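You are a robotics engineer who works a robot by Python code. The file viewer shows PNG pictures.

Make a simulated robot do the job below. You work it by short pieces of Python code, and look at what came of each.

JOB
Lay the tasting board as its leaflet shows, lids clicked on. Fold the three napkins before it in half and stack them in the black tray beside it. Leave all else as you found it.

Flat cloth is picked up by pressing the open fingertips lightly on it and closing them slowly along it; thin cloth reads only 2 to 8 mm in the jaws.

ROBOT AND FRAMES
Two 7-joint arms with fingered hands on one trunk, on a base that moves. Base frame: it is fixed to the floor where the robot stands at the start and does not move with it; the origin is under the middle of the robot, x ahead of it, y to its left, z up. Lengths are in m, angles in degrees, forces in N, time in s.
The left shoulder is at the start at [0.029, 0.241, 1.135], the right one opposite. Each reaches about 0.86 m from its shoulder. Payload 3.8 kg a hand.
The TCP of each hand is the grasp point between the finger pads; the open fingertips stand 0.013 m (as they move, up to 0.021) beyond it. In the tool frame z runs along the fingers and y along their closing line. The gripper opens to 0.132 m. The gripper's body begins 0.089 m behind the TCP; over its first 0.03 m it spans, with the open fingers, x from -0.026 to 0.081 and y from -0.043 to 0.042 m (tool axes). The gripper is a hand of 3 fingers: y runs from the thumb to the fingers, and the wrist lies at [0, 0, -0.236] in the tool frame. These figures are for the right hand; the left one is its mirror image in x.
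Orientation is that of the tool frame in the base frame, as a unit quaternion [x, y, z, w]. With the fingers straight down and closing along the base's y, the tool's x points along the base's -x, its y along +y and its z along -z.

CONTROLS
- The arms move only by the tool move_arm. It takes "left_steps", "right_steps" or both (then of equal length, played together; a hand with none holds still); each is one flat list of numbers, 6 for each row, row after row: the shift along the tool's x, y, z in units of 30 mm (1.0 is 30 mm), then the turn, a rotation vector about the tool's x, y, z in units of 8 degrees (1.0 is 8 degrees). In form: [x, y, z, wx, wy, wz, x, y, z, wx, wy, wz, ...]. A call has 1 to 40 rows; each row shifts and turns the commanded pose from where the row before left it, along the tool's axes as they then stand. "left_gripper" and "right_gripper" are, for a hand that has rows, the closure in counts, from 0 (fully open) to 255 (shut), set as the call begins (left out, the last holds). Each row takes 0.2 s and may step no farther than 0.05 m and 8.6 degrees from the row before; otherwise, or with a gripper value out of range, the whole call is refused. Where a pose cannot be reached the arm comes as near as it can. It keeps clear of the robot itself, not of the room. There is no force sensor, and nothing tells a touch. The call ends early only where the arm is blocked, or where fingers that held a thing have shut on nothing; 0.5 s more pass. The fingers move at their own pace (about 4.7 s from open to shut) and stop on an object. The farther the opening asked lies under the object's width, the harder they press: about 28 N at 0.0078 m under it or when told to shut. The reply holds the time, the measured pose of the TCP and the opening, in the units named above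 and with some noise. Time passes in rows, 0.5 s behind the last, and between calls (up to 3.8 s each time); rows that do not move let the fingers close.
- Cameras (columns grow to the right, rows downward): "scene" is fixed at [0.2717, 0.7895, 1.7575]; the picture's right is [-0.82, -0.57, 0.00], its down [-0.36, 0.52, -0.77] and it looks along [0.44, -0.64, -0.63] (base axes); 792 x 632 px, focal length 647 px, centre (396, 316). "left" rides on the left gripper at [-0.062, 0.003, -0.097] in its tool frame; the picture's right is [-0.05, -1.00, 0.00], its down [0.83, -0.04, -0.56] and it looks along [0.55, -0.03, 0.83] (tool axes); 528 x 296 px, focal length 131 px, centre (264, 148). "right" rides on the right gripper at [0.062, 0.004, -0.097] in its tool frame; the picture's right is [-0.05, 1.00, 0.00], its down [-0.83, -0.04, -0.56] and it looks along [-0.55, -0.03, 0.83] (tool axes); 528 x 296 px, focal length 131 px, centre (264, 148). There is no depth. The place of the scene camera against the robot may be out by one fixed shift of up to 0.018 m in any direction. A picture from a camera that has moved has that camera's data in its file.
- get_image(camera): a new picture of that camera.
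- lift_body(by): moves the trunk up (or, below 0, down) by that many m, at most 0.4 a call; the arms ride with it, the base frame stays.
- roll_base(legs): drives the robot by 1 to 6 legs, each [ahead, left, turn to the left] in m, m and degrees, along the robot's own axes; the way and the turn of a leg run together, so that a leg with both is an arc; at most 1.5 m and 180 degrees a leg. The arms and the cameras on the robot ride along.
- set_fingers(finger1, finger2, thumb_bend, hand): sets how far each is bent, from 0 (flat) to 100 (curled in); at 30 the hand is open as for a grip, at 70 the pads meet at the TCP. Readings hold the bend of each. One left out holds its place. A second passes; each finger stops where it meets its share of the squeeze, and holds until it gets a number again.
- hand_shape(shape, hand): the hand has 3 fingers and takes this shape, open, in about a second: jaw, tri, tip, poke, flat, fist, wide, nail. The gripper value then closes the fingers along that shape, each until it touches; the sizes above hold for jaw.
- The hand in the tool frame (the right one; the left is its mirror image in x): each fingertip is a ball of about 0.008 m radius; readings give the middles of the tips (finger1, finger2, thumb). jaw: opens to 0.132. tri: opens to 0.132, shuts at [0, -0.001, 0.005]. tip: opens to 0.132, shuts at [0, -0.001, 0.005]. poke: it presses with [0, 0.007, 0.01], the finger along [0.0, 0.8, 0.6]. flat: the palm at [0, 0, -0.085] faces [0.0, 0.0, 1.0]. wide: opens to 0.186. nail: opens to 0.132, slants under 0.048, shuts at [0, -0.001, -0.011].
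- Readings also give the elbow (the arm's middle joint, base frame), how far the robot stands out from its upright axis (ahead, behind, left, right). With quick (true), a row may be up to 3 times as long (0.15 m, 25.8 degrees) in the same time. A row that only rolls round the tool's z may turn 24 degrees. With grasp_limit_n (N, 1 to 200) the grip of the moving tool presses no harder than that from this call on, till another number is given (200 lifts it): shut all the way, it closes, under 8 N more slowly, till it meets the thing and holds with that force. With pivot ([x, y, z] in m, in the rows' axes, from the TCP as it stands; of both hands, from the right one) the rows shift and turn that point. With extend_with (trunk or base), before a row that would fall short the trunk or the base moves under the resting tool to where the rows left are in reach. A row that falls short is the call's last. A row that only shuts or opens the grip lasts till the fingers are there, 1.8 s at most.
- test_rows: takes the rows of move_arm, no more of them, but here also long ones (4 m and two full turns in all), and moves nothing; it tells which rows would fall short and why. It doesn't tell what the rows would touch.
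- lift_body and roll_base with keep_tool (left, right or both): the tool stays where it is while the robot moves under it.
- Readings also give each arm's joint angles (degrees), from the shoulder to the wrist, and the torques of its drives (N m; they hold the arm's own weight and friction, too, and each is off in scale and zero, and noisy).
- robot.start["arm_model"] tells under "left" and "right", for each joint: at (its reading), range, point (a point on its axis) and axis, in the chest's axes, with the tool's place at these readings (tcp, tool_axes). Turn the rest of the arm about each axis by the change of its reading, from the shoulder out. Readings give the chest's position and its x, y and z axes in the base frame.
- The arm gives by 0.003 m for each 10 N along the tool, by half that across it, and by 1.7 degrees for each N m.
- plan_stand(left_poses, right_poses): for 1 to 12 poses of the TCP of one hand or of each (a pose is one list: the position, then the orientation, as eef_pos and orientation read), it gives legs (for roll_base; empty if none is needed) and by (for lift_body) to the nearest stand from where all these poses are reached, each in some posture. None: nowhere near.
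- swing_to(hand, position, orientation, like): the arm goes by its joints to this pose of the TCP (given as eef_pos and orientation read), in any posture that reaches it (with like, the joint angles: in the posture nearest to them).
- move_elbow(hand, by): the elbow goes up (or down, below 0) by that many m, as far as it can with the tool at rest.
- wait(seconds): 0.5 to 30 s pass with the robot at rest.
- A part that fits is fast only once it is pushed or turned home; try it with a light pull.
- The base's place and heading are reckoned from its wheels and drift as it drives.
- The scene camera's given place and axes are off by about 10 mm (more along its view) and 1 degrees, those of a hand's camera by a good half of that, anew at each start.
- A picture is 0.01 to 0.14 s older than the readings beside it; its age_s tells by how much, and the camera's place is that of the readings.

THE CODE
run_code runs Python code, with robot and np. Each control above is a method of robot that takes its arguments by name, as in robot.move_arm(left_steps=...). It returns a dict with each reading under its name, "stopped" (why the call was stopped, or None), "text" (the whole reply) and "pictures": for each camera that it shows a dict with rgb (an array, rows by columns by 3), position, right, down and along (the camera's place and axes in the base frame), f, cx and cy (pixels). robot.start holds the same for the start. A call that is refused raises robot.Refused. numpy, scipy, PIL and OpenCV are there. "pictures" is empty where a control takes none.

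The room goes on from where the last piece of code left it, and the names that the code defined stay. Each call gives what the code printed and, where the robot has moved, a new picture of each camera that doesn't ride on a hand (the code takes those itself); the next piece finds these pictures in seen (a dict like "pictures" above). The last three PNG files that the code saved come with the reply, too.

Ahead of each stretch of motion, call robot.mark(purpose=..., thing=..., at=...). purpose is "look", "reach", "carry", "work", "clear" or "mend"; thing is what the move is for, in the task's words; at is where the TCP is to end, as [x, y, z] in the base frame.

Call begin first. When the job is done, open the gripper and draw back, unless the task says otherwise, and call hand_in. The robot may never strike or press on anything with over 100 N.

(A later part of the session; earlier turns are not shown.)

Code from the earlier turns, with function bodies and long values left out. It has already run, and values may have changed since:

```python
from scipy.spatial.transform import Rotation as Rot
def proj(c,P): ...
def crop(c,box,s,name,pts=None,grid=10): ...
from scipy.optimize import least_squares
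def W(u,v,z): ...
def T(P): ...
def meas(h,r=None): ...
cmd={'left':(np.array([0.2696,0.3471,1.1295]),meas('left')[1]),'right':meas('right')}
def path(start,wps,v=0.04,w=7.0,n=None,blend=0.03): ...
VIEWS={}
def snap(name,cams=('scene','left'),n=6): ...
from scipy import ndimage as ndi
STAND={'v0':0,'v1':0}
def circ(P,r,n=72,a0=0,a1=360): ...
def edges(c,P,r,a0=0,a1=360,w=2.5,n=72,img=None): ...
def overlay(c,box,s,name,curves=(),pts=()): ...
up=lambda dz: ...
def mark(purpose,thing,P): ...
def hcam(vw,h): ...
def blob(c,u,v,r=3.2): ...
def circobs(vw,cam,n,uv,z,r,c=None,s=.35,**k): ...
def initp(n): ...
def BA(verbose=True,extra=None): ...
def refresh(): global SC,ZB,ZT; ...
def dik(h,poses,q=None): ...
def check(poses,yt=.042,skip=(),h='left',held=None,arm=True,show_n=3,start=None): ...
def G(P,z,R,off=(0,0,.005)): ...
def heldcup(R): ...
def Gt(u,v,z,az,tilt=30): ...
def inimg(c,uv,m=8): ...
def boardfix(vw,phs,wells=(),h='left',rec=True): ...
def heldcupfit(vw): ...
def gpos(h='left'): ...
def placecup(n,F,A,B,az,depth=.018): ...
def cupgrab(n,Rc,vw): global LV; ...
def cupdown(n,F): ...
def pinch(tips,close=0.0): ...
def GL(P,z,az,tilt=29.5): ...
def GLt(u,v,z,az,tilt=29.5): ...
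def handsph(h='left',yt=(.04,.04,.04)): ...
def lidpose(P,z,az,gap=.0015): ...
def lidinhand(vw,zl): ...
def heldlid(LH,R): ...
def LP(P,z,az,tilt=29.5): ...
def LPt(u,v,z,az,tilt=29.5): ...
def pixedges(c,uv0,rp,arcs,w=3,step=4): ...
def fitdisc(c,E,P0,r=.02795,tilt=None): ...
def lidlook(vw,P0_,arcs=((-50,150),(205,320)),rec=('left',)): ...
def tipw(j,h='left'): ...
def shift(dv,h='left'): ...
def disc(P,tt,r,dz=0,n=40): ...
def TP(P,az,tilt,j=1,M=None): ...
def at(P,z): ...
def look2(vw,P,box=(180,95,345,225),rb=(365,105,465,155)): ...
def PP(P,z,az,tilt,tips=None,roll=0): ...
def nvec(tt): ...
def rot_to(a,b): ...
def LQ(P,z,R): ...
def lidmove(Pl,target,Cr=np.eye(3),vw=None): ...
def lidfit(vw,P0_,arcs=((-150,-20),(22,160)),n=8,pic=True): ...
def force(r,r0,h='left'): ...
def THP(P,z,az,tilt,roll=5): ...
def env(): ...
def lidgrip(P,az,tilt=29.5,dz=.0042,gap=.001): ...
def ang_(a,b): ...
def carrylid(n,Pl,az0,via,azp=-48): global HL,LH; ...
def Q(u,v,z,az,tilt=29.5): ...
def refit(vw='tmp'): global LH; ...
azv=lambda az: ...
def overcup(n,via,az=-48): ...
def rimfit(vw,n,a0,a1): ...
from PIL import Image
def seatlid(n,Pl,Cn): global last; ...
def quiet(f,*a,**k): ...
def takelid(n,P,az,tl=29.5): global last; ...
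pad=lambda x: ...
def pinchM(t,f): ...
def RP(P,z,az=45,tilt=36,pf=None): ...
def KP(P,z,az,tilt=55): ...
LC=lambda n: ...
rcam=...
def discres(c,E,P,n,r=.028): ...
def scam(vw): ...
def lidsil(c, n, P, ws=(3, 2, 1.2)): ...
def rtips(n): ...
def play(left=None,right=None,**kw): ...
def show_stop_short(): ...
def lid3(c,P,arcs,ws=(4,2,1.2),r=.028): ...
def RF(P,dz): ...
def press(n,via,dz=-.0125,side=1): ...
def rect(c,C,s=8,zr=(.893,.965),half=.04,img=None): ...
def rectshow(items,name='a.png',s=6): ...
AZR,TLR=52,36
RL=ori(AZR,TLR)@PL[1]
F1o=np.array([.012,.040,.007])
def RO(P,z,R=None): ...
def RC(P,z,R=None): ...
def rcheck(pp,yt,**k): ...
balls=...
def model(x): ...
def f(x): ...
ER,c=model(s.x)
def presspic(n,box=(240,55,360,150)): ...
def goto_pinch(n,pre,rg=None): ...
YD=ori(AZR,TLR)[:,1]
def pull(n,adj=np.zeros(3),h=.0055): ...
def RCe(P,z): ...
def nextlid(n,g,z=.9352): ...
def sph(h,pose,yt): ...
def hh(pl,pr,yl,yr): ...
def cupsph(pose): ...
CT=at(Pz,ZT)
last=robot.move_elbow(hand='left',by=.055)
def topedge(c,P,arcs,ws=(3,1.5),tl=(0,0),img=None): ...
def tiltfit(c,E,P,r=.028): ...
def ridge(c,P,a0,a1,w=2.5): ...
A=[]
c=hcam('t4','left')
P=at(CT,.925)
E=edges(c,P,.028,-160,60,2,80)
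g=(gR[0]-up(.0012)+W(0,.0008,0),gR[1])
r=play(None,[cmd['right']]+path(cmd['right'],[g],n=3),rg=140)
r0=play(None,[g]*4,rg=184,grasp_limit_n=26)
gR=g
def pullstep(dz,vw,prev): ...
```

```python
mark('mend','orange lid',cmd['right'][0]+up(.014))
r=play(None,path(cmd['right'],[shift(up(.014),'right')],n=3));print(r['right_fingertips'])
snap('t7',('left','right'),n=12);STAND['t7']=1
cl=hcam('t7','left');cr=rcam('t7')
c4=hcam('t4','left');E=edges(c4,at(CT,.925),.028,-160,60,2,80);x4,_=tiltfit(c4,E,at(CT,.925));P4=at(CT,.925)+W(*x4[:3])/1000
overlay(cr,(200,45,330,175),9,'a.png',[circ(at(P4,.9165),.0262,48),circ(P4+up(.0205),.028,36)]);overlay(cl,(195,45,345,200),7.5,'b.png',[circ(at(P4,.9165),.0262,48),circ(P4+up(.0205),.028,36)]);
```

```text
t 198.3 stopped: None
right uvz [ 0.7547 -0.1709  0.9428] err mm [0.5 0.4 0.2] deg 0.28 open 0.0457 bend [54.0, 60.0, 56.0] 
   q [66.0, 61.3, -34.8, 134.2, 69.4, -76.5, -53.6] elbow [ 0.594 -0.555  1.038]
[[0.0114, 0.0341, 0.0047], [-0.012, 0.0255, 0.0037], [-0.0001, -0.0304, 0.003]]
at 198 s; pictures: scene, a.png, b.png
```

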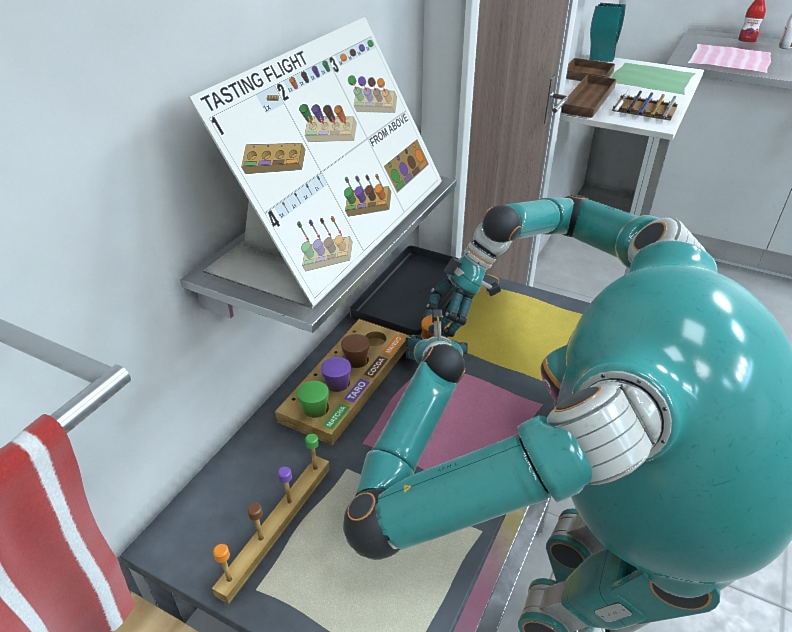

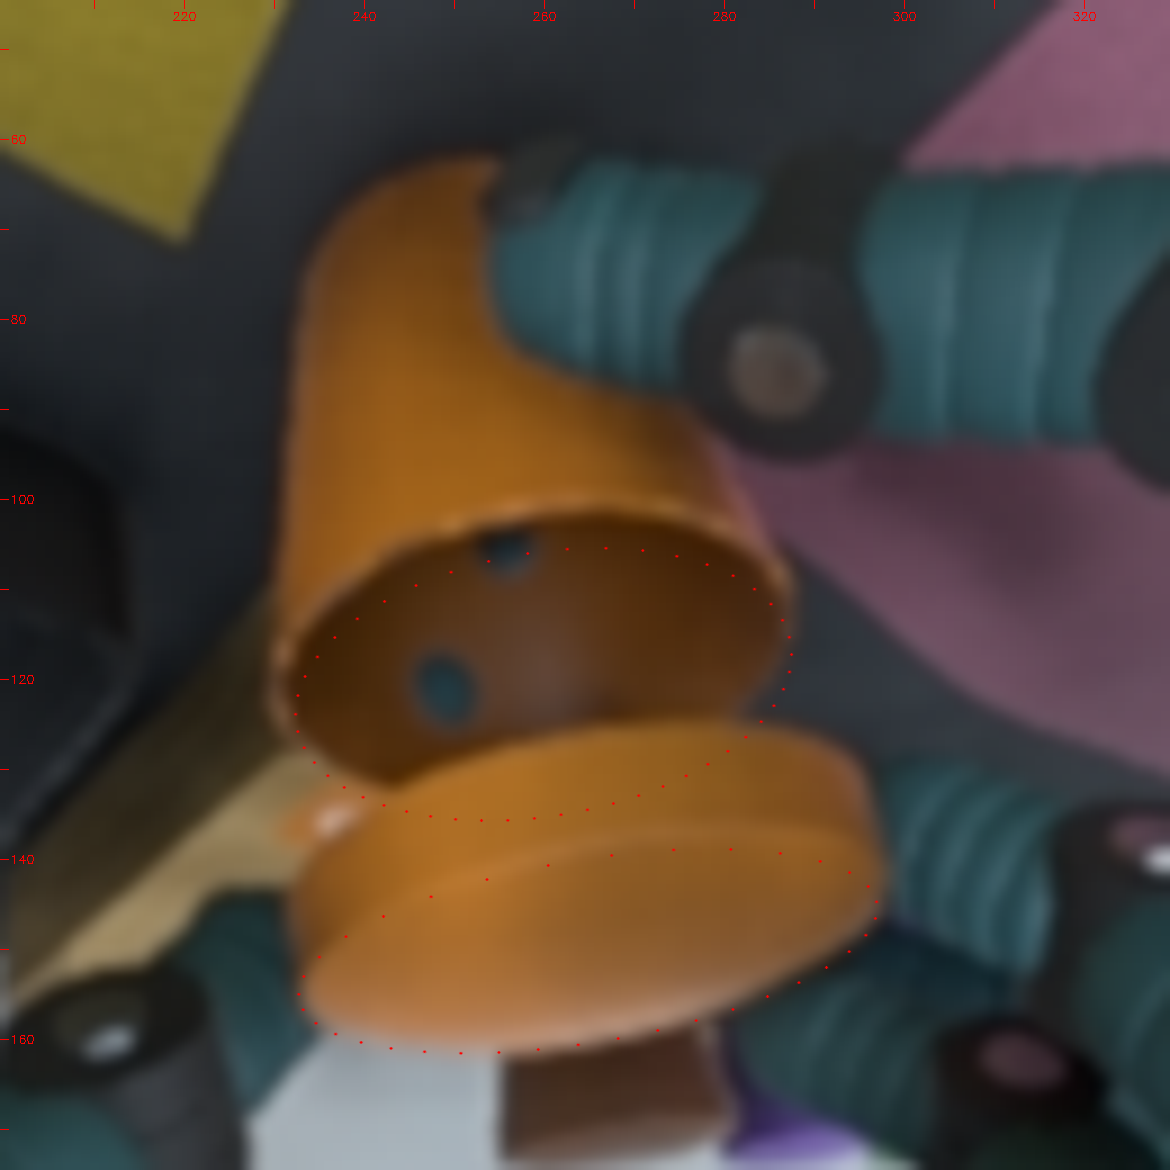

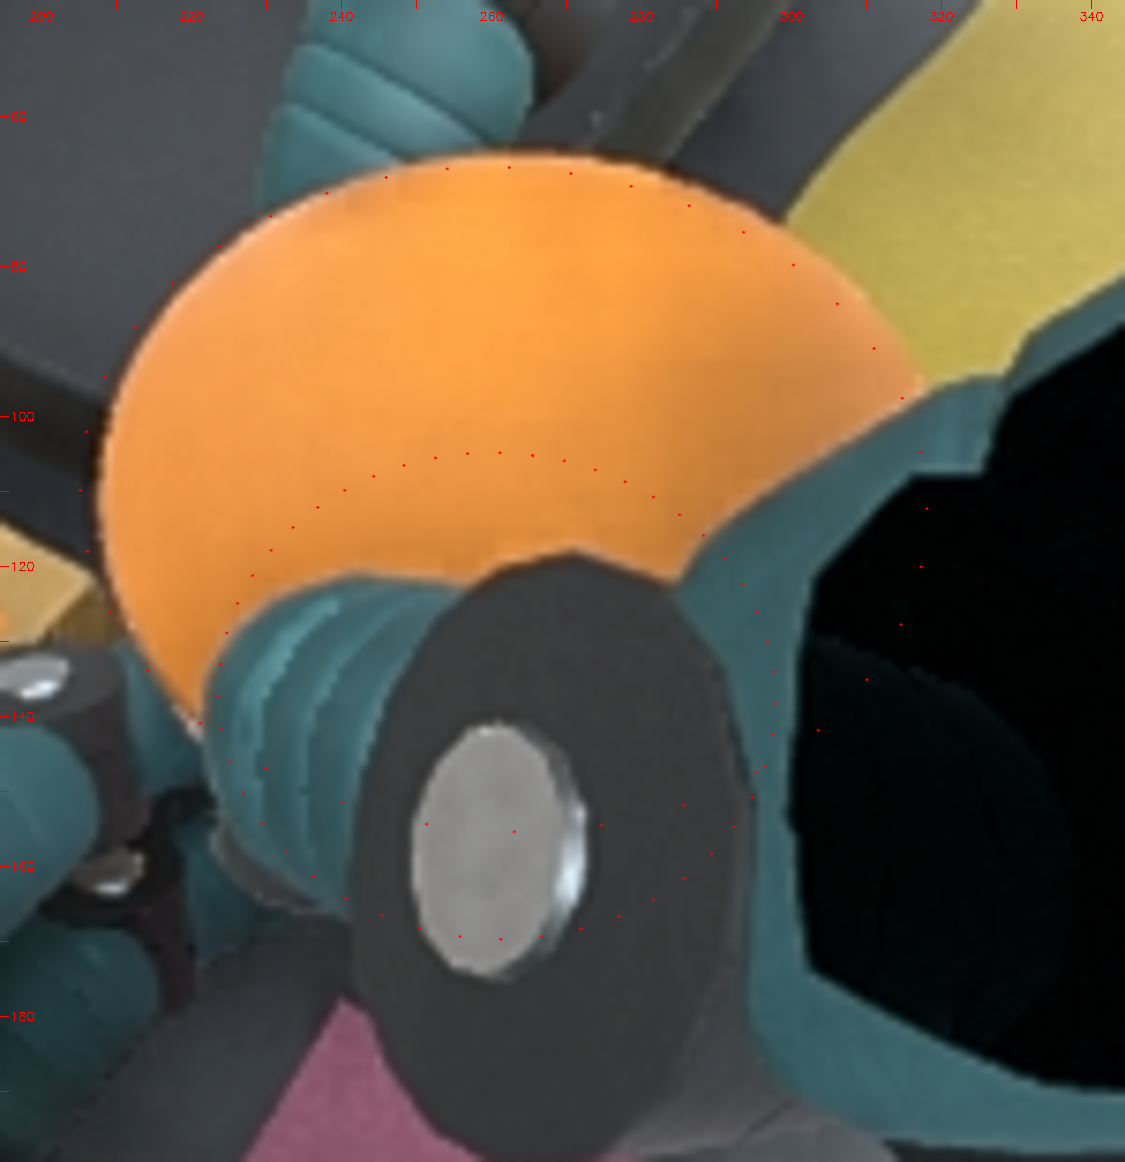

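```python
print('left moved',(T(meas('left')[0]-meas('left',r0)[0])*1000).round(1),force(last,r0,'left'))
# lid in left camera
PLd=P4+up(.0205)+W(-.001,-.001,0)
for w_ in (4,2,1.5):
    E=edges(cl,PLd,.028,-125,50,w_,70);s_=least_squares(lambda x:discres(cl,E,PLd+W(x[0],x[1],x[2])/1000,np.array([0,0,1.])),np.zeros(3),loss='cauchy',f_scale=.3);PLd=PLd+W(*s_.x)/1000
print('left cam: lid now - lid on cup',(T(PLd-P4)*1000).round(1),np.median(np.abs(s_.fun)).round(2),tiltfit(cl,E,PLd))
for vw in ('t5','t6'):
    c_=hcam(vw,'left');P_=P4+up(.0065 if vw=='t6' else 0)
    for w_ in (3,1.5):
        E_=edges(c_,P_,.028,-135,55,w_,70);s_=least_squares(lambda x:discres(c_,E_,P_+W(*x)/1000,np.array([0,0,1.])),np.zeros(3),loss='cauchy',f_scale=.3);P_=P_+W(*s_.x)/1000
    print(vw,(T(P_-P4)*1000).round(1))
# right camera: inner edge of the rim (dark inside), lid top
Cr=at(P4,.9135);z=np.array([0,0,1.])
for w_ in (4,2,1.5):
    Er=edges(cr,Cr,.0252,AZR+180-125,AZR+180+135,w_,80,cr['rgb'].astype(np.float32).mean(2,keepdims=True)*2);s_=least_squares(lambda x:discres(cr,Er,Cr+W(*x)/1000,z,.0252),np.zeros(3),loss='cauchy',f_scale=.4);Cr=Cr+W(*s_.x)/1000
print('rim',(T(Cr-P4)*1000).round(1),np.median(np.abs(s_.fun)).round(2))
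Lr=P4+up(.019)
Ef=edges(cr,Lr,.028,AZR-95,AZR+95,3,60);En=ridge(cr,Lr,AZR+180-55,AZR+180+55,3.5);El=np.vstack([Ef,En]);x,e_=tiltfit(cr,El,Lr);print('lid',x+[0,0,19,0,0],e_)
crop(cr,(215,90,310,170),12,'a.png',np.vstack([Er,El]));
```

```text
left moved [ 0.1 -0.1  0. ] [0.3 3.7 0.8]
left cam: lid now - lid on cup [-1.4 -1.4 21.1] 0.11 (array([-1. ,  2.2,  0.2, -1.4,  2.9]), np.float64(0.06))
t5 [-0.9 -0.3  0.3]
t6 [-1.7 -0.6  7.2]
rim [-4.8 -4.9 -8. ] 0.14
lid [ 0.1  2.3 18.8 -2.5 -0.5] 0.56
at 198 s; pictures: a.png
```

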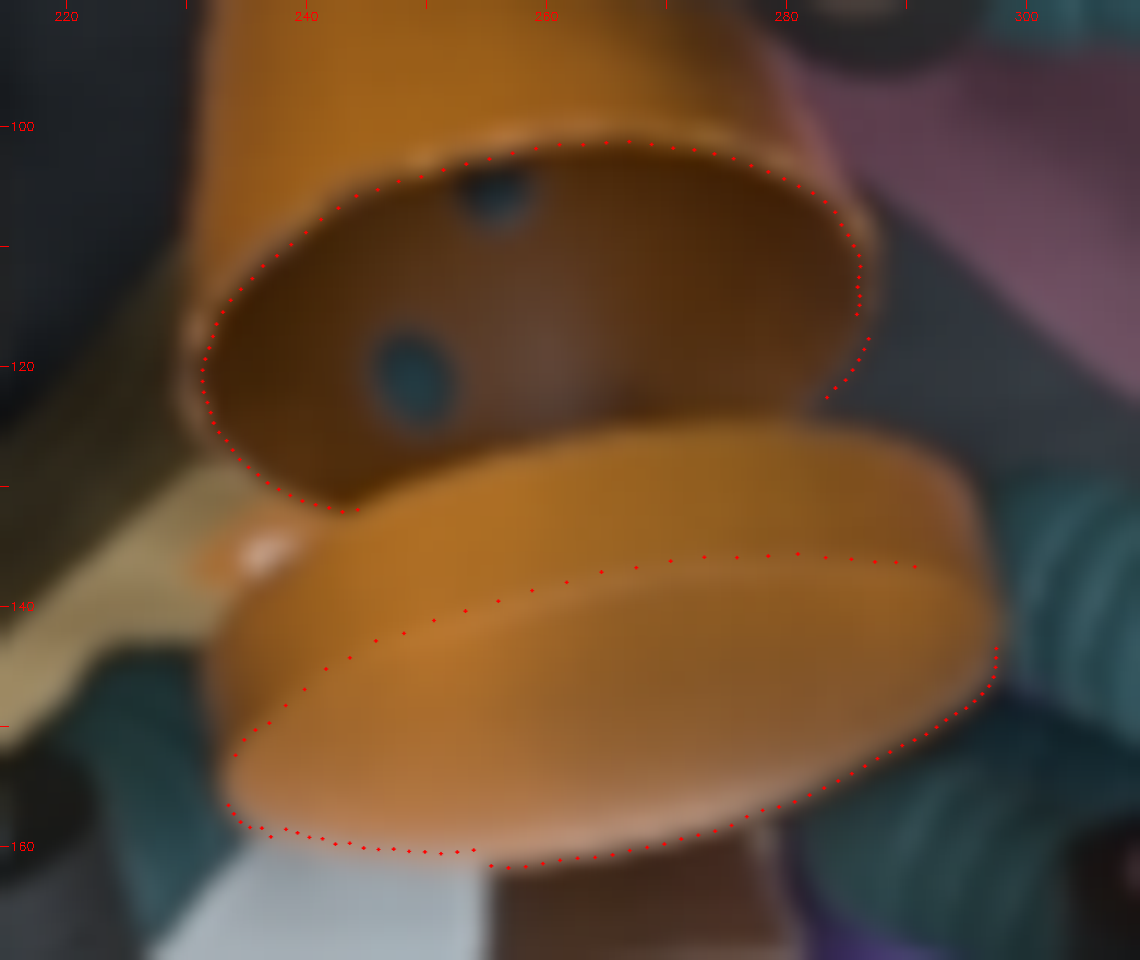

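```python
nrm=W(np.radians(-1.7),np.radians(1.6),1);nrm/=np.linalg.norm(nrm);wv=np.cross(nrm,[0,0,1]);Cr_=Rot.from_rotvec(wv/np.linalg.norm(wv)*np.arccos(nrm[2])).as_matrix()
pc,Rc=cmd['right'];piv=PLd-ER
g=(piv+Cr_@(pc-piv)+W(.0015,.0009,-.0145),Cr_@Rc)
r=play(None,path(cmd['right'],[g],n=4));snap('t8',('left','right'),n=12);STAND['t8']=1
def leftlid(vw,P):
    c_=hcam(vw,'left');P=P.copy()
    for w_ in (3,1.5):
        E_=edges(c_,P,.028,-135,55,w_,70);s_=least_squares(lambda x:discres(c_,E_,P+W(*x)/1000,np.array([0,0,1.])),np.zeros(3),loss='cauchy',f_scale=.3);P=P+W(*s_.x)/1000
    print(vw,'lid - seat',(T(P-P4)*1000).round(1),'tilt',tiltfit(c_,E_,P)[0][3:]);return P
P8=leftlid('t8',P4+up(.0065))
rectshow([(rcam('t4'),P4,'t4'),(rcam('t6'),P4,'t6'),(rcam('t8'),P4,'t8')]);crop(VIEWS['t8']['right'],(215,90,310,170),10,'b.png');
```

```text
t 199.6 stopped: None
right uvz [ 0.7567 -0.1702  0.9277] err mm [ 1.   0.3 -0.4] deg 0.36 open 0.0455 bend [54.0, 60.0, 56.0] 
   q [63.4, 61.0, -35.1, 132.9, 69.0, -73.9, -54.7] elbow [ 0.586 -0.558  1.028]
t8 lid - seat [-0.5  1.4  6.9] tilt [1.9 1.7]
at 200 s; pictures: scene, a.png, b.png
```

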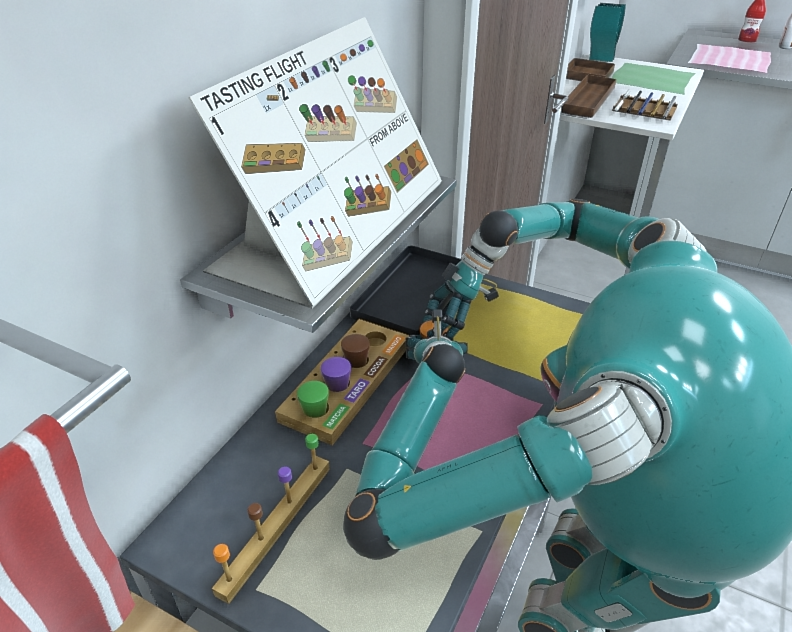

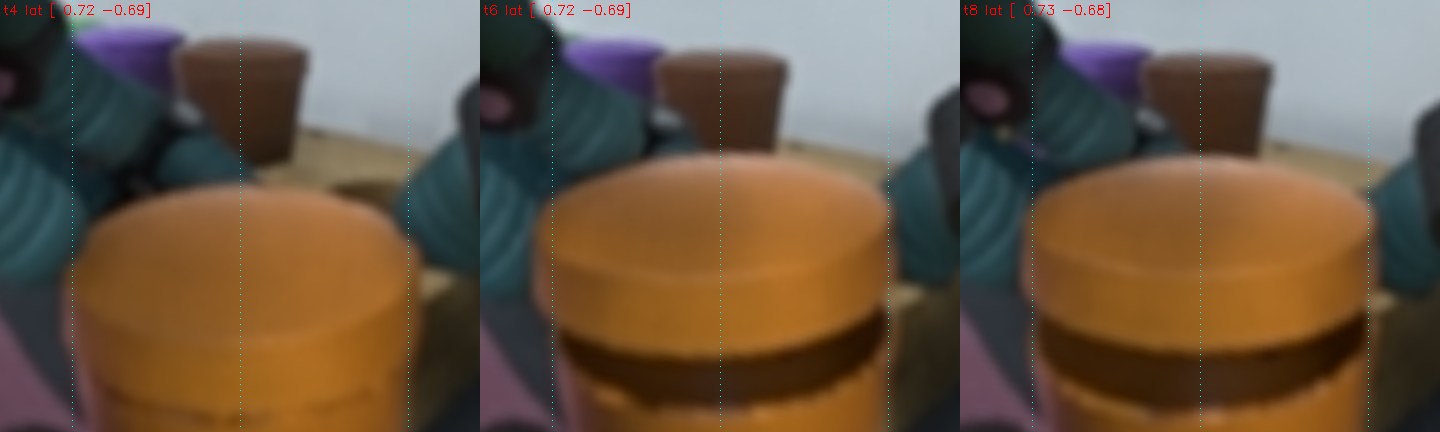

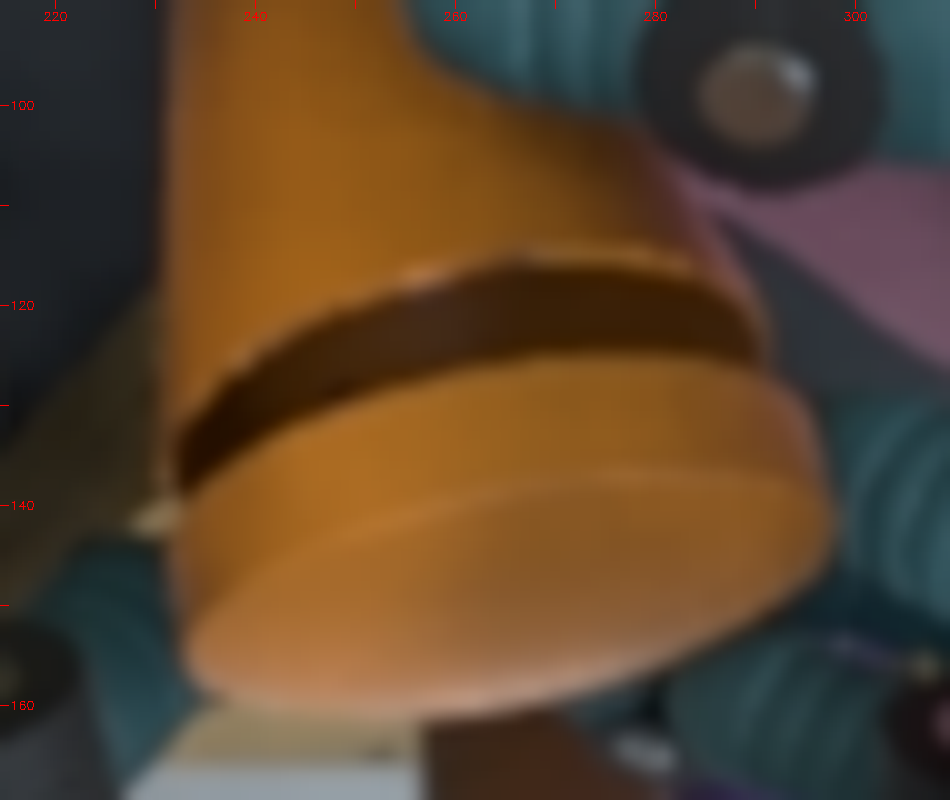

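```python
r0=last;mark('work','orange lid',cmd['right'][0]-up(.008))
g1=shift(W(-.0002,-.0013,-.001),'right');g2=(g1[0]-up(.0115),g1[1])
r=play(None,[g1,g1]+path(g1,[g2],n=5));print('F right',force(r,r0,'right'),'left moved',(T(meas('left')[0]-meas('left',r0)[0])*1000).round(1),r['right_fingertips'])
snap('t9',('left','right'),n=10);STAND['t9']=1;P9=leftlid('t9',P4);crop(VIEWS['t9']['right'],(210,80,320,175),10,'b.png');
```

```text
t 201.3 stopped: None
right uvz [ 0.7562 -0.1713  0.92  ] err mm [0.7 0.4 4.4] deg 0.62 open 0.0455 bend [54.0, 60.0, 56.0] 
   q [62.1, 61.1, -35.5, 133.0, 67.6, -72.8, -55.4] elbow [ 0.582 -0.559  1.023]
F right [-2.3 -4.4 13.8] left moved [ 0.   0.  -0.4] [[0.0114, 0.0341, 0.0047], [-0.0119, 0.0248, 0.0034], [-0.0001, -0.0304, 0.003]]
t9 lid - seat [-0.5 -0.  -0.3] tilt [1.3 2. ]
at 201 s; pictures: scene, b.png
```

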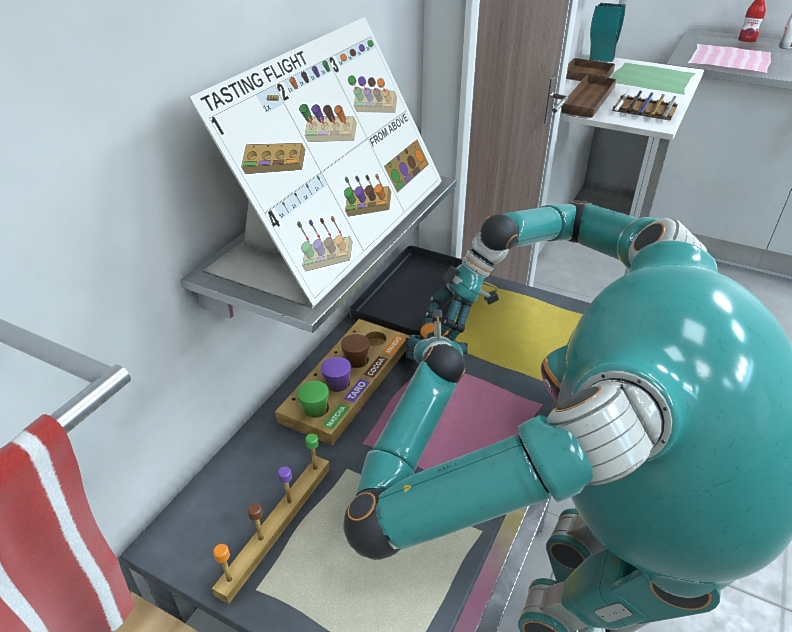

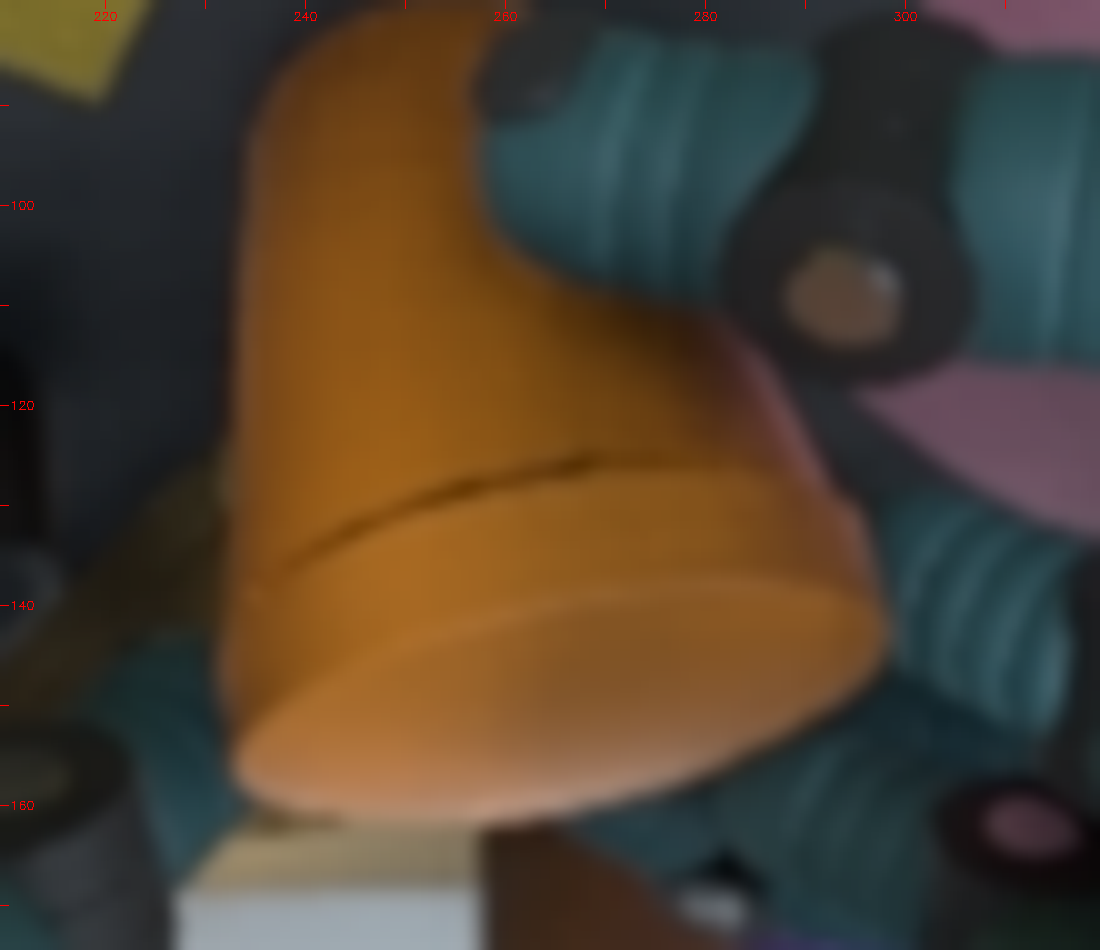

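```python
LP=meas('left');yl=(.030,.027,.0285)
print('t7 state',hh(LP,meas('right',VIEWS['t7']['r']),yl,(.034,.0255,.03)))
pc,Rc=cmd['right'];a=(pc+up(.0062),Rc);Pc=at(P9,0)
ER_t=ER+W(.001,.001,0)
def ROt(z): return (at(Pc,z)-RL@F1o-ER_t,RL)
b=(pc+up(.0062+.019)-YD*.003,RL)
pq=[a]+path(a,[b,ROt(.9245+.0175),ROt(.9245+.014)],v=.018,blend=.006)
print([hh(LP,x,yl,(.038,.038,.039)) for x in pq]);print([hh(LP,x,yl,(.038,.038,.039)) for x in [ROt(.9245+.011)]])
for x in pq: print((T(x[0]+ER_t+x[1]@F1o-at(Pc,.9245))*1000).round(0),end=' ')
rcheck(pq,(.039,)*3);
```

```text
t7 state (5, 68, 27)
[(9, 48, 5), (9, 68, 29), (6, 68, 27), (14, 68, 29), (23, 68, 29), (27, 68, 29)]
[(26, 6, 18)]
[-30.  24.  -5.] [-29.  23.   1.] [-25.  21.  12.] [-13.  11.  15.] [-3.  2. 17.] [ 0.  0. 14.]   pred q [ 65.  64. -33. 129.  73. -74. -60.] elbow [ 0.583 -0.567  1.046]
  clear 6 rows [(35, 'board', 1), (63, 'shelf', 5), (112, 'lidbrown', 6)]
at 201 s; pictures: none, as the robot has not moved
```

```python
r=play(None,[a])
b=(pc+up(.0062+.022)-YD*.004,RL)
pq=[a,a]+path(a,[b,ROt(.9245+.0185),ROt(.9245+.015)],v=.018,blend=.005)
r0=play(None,pq,rg=140);print(r0['right_fingertips'],'left moved',(T(meas('left')[0]-LP[0])*1000).round(1))
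snap('t10',('left','right'),n=10);STAND['t10']=1
cl=hcam('t10','left');overlay(cl,(195,60,345,200),7,'a.png',balls(cl)+[circ(P4,.028,36)]);crop(VIEWS['t10']['right'],(240,50,360,160),9,'b.png')
E_=edges(cl,P4,.028,-160,120,2,90);print(tiltfit(cl,E_,P4))
```

```text
t 202.0 stopped: None
right uvz [ 0.7555 -0.1714  0.9207] err mm [ 0.1  0.3 -1.1] deg 0.21 open 0.0455 bend [54.0, 60.0, 56.0] 
   q [62.5, 61.1, -35.5, 133.1, 68.0, -73.4, -55.2] elbow [ 0.583 -0.559  1.025]
t 204.5 stopped: None
right uvz [ 0.7852 -0.1955  0.9441] err mm [0.2 0.1 0.3] deg 0.41 open 0.059 bend [51.0, 52.0, 52.0] 
   q [64.9, 64.1, -32.8, 128.2, 73.7, -73.5, -61.4] elbow [ 0.583 -0.567  1.045]
[[0.0113, 0.0393, 0.0053], [-0.0122, 0.0367, 0.0046], [0.0, -0.0377, 0.0039]] left moved [ 0.1 -0.1  0.3]
(array([ 0.1, -0.2, -1.2,  1. ,  4. ]), np.float64(0.14))
at 205 s; pictures: scene, a.png, b.png
```

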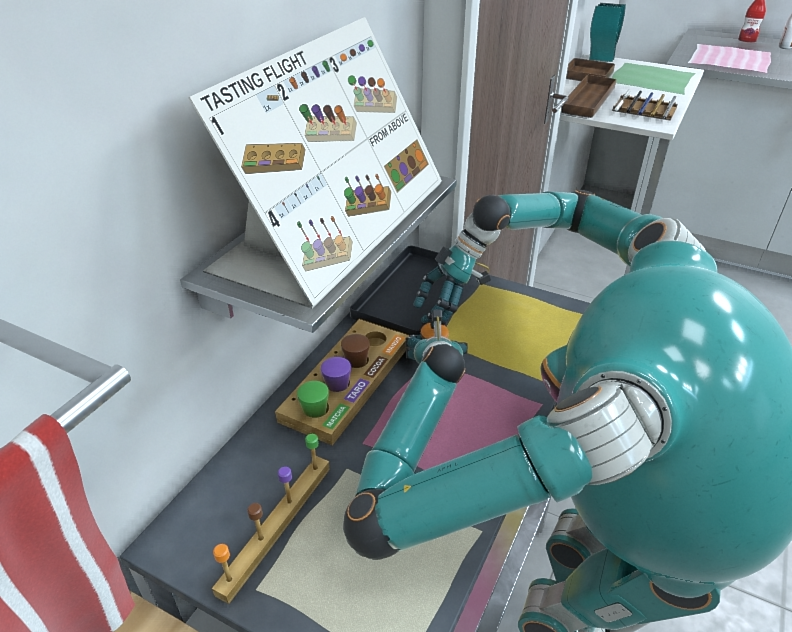

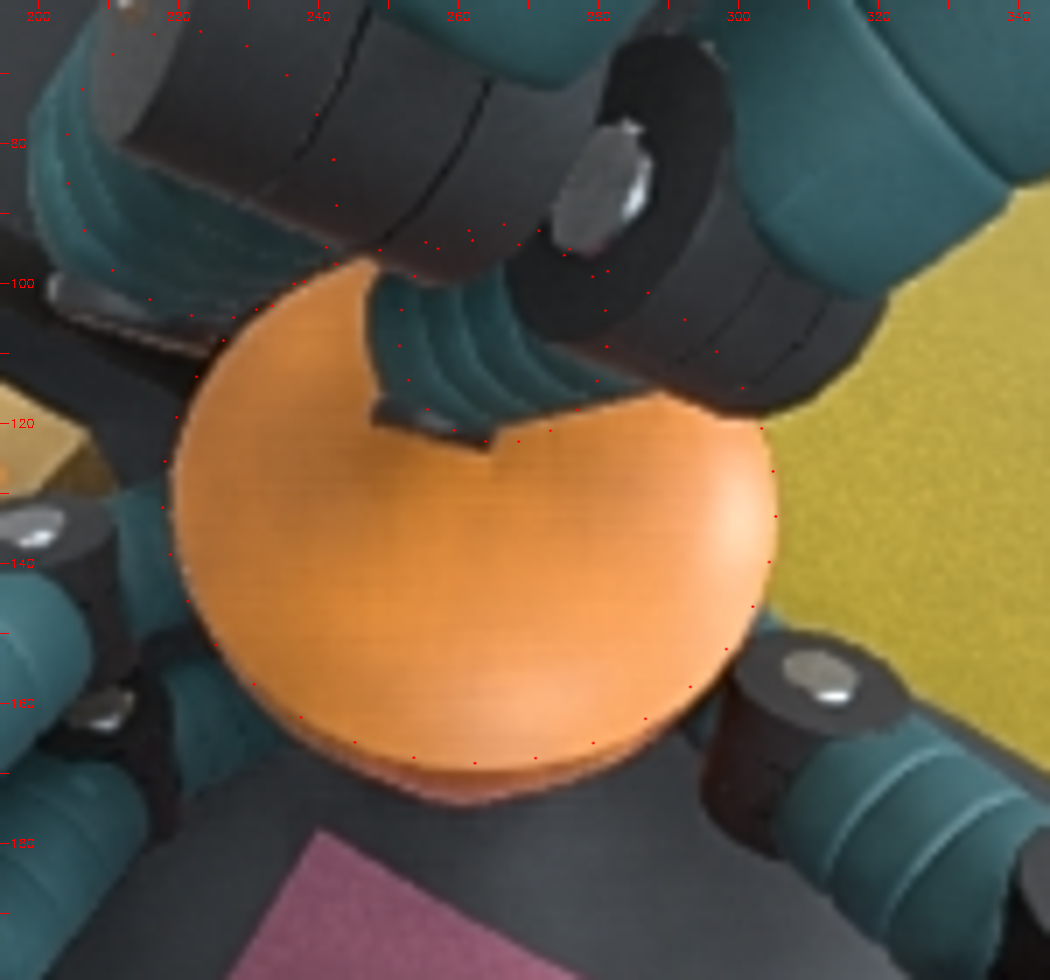

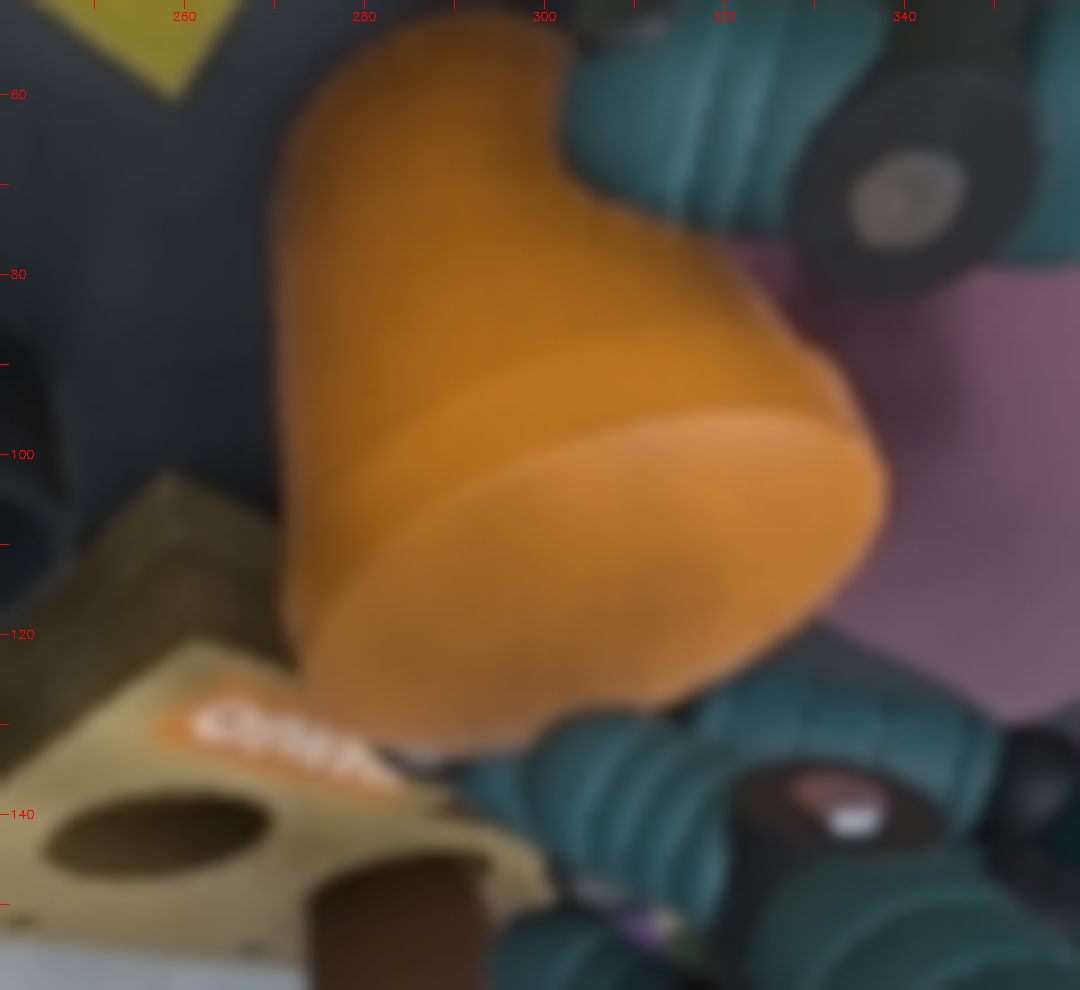

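```python
r=play(None,path(cmd['right'],[ROt(.9233+.011-.011)],n=5));print('F',force(r,r0,'right'))
PT=at(P4,.9233)
def RCt(z): g=RC(PT,z);return (g[0]+W(-.0002,-.0012,0),g[1])
print('old pinch',T(gR[0]),'new',T(RCt(.919)[0]))
tg=(at(gR[0],gR[0][2]-.0004)+W(.0005,0,0),RL)
w0=ROt(.9233+.018)
pq=path(cmd['right'],[w0],n=2)+path(w0,[(at(tg[0],w0[0][2]-.001)-YD*.005,RL),(tg[0]+up(.008)-YD*.001,RL),tg],v=.018,blend=.006)
print([hh(LP,x,yl,(.038,.038,.039))[0] for x in pq])
for x in pq: print((T(x[0]+ER_t+x[1]@F1o-PT)*1000).round(0),end=' ')
```

```text
t 205.8 stopped: None
right uvz [ 0.7853 -0.1948  0.9374] err mm [0.3 0.8 9.8] deg 1.32 open 0.059 bend [52.0, 52.0, 52.0] 
   q [63.3, 64.0, -32.9, 127.9, 73.2, -71.8, -62.2] elbow [ 0.58  -0.569  1.04 ]
F [-2.1 -2.5 19.8]
old pinch [ 0.7542 -0.1713  0.9226] new [ 0.7546 -0.1703  0.9239]
[24, 26, 21, 11, 5, 9, 7]
[-0. -0.  9.] [-0. -0. 18.] [-6.  4. 18.] [-16.  13.  17.] [-27.  21.  14.] [-30.  24.   2.] [-31.  24.  -5.]
at 206 s; pictures: scene
```

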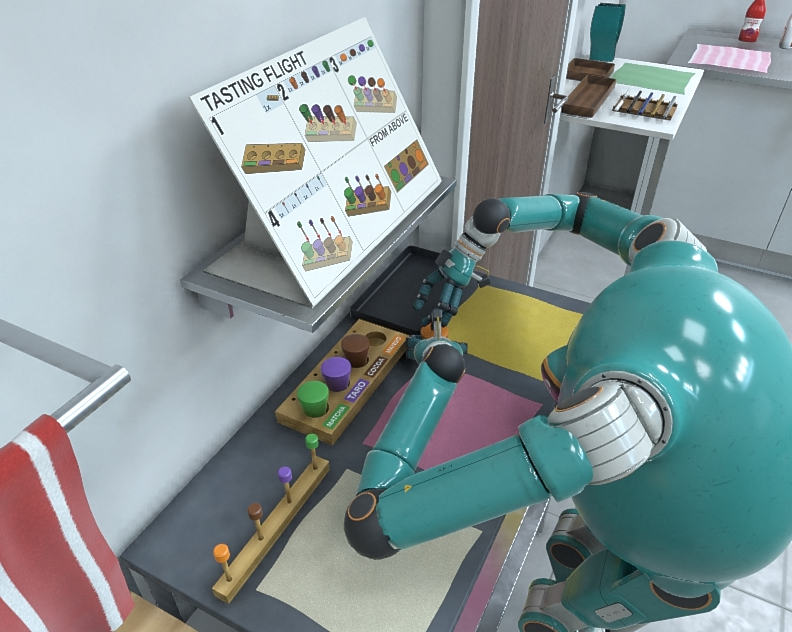

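```python
r=play(None,pq,rg=137)
r0=play(None,[tg]*3,rg=178,grasp_limit_n=22);print(r0['right_fingertips'])
snap('t11',('left','right'),n=6);STAND['t11']=1
pullstep(.0045,'t12','t11')
```

```text
t 207.7 stopped: None
right uvz [ 0.7541 -0.1703  0.9228] err mm [-0.6  1.1  0.6] deg 0.05 open 0.0605 bend [52.0, 52.0, 51.0] 
   q [63.8, 60.9, -36.7, 134.3, 65.9, -74.8, -53.8] elbow [ 0.589 -0.556  1.028]
t 209.2 stopped: None
right uvz [ 0.7549 -0.1709  0.9225] err mm [0.2 0.5 0.3] deg 0.05 open 0.0457 bend [54.0, 60.0, 56.0] 
   q [63.8, 61.0, -36.7, 134.2, 65.9, -74.7, -54.0] elbow [ 0.587 -0.557  1.028]
[[0.0122, 0.0341, 0.0044], [-0.0125, 0.0253, 0.0031], [0.0003, -0.0313, 0.003]]
t 210.3 stopped: None
right uvz [ 0.7546 -0.1706  0.9268] err mm [-0.1  0.7  0.1] deg 0.05 open 0.0455 bend [54.0, 60.0, 56.0] 
   q [64.3, 61.1, -36.4, 134.2, 66.6, -75.0, -53.8] elbow [ 0.59  -0.556  1.03 ]
F right [-1.2  2.7 -0.5] F left [0.2 2.6 0.6] left moved [ 0.6  0.1 -0.4] [[-0.0122, 0.0287, 0.0051], [0.0117, 0.0259, 0.004], [0.0005, -0.0285, 0.0038]] [[0.0122, 0.0341, 0.0044], [-0.0125, 0.0253, 0.0031], [-0.0007, -0.0295, 0.0029]]
at 210 s; pictures: scene, a.png, b.png
```

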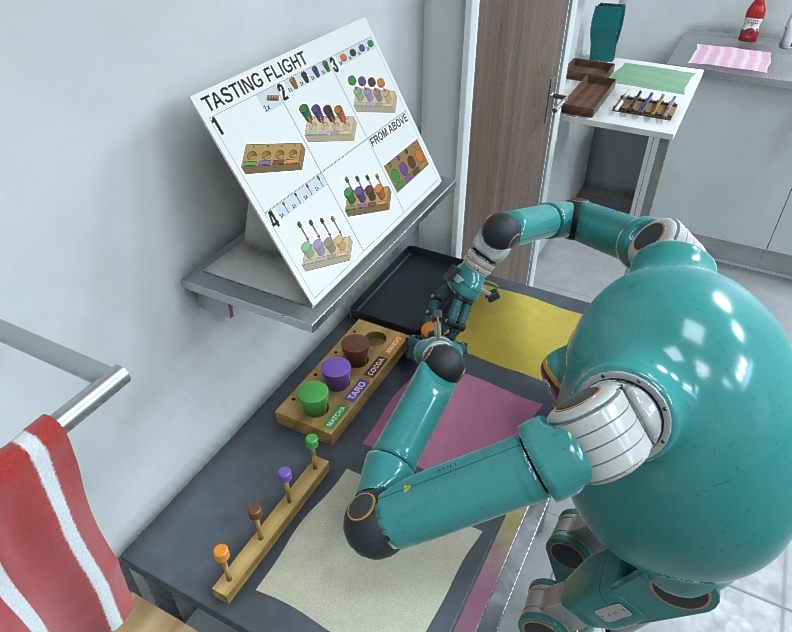

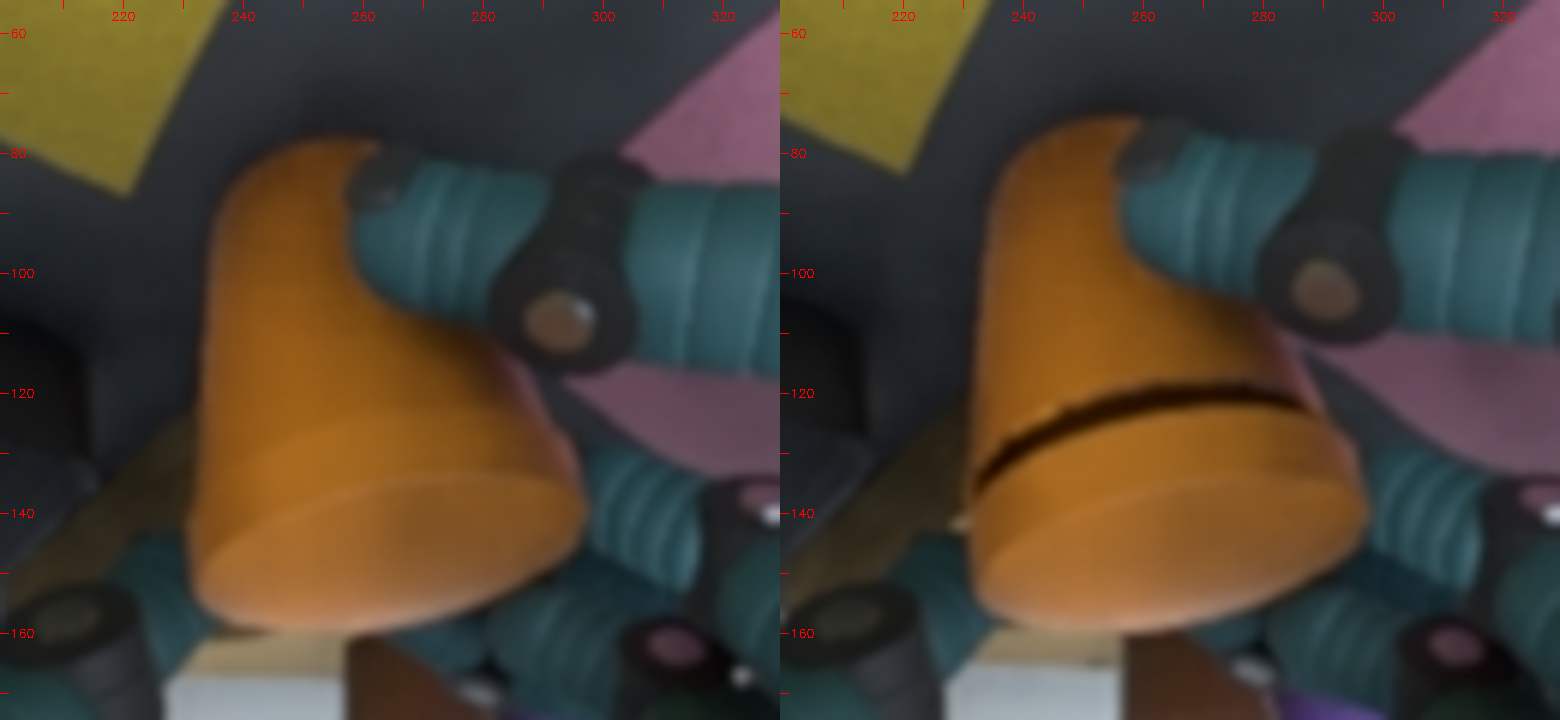

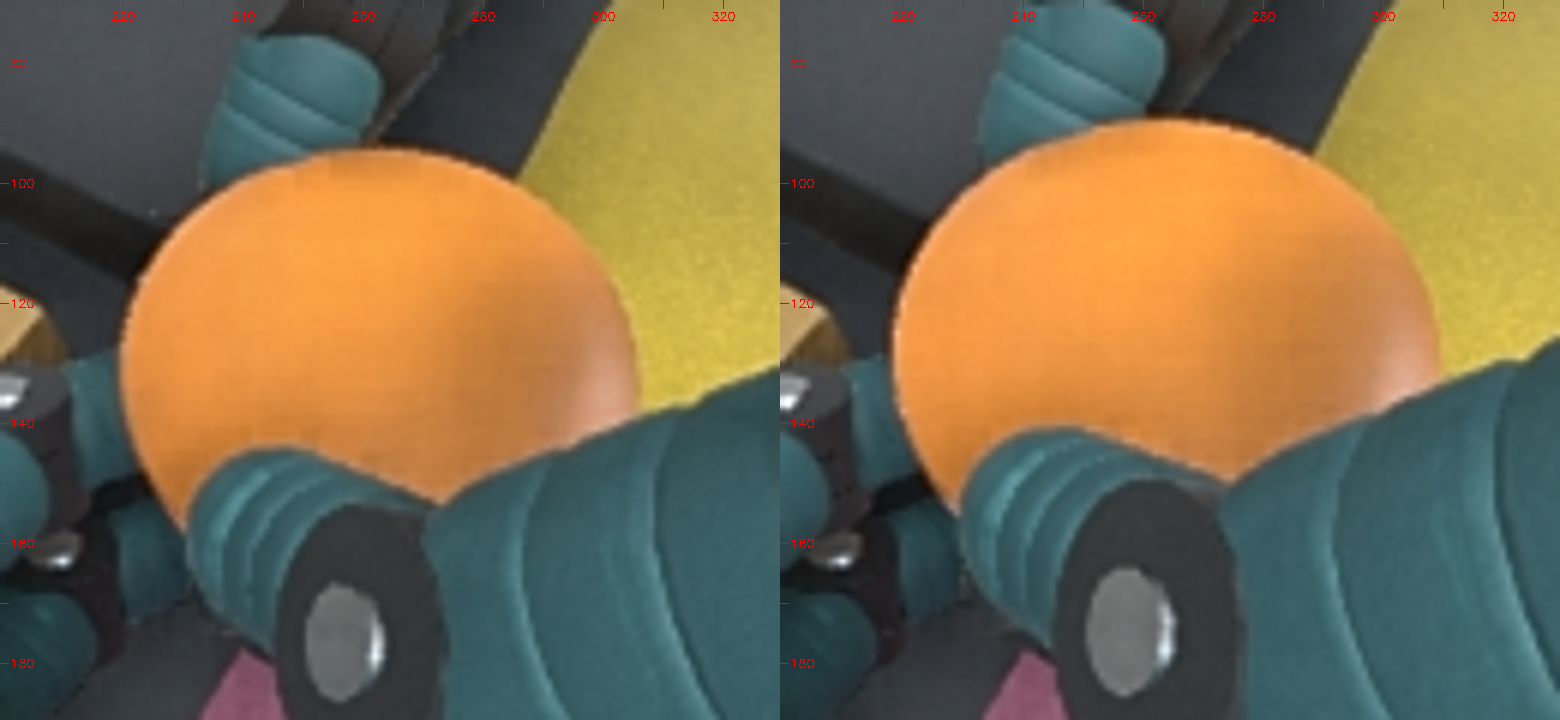

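```python
P11=leftlid('t11',P4-up(.0012));P12=leftlid('t12',P4+up(.003))
mark('mend','orange lid',cmd['right'][0])
g=cmd['right'];corr=at(P11-P12,0);print((T(corr)*1000).round(1))
pq=path(g,[shift(up(.0155),'right')],n=3);pq+=path(pq[-1],[(g[0]+corr+up(.001),g[1])],n=4)
r0=play(None,pq);snap('t13',('left','right'),n=10);STAND['t13']=1;P13=leftlid('t13',P4+up(.004));print('off',(T(P13-P11)*1000).round(1))
rectshow([(rcam('t11'),P4,'t11'),(rcam('t12'),P4,'t12'),(rcam('t13'),P4,'t13')])
```

```text
t11 lid - seat [-1.  -0.9 -0.8] tilt [0.3 1.4]
t12 lid - seat [-1.3 -0.6  3.5] tilt [-0.3  2.8]
[ 0.4 -0.3  0. ]
t 212.2 stopped: None
right uvz [ 0.7554 -0.1712  0.9282] err mm [0.3 0.4 0.5] deg 0.05 open 0.0445 bend [54.0, 60.0, 56.0] 
   q [64.5, 61.2, -36.3, 134.2, 66.9, -75.1, -53.8] elbow [ 0.589 -0.557  1.031]
t13 lid - seat [-1.2 -0.8  5.2] tilt [0.3 2.7]
off [-0.3  0.1  6. ]
at 212 s; pictures: scene, a.png
```

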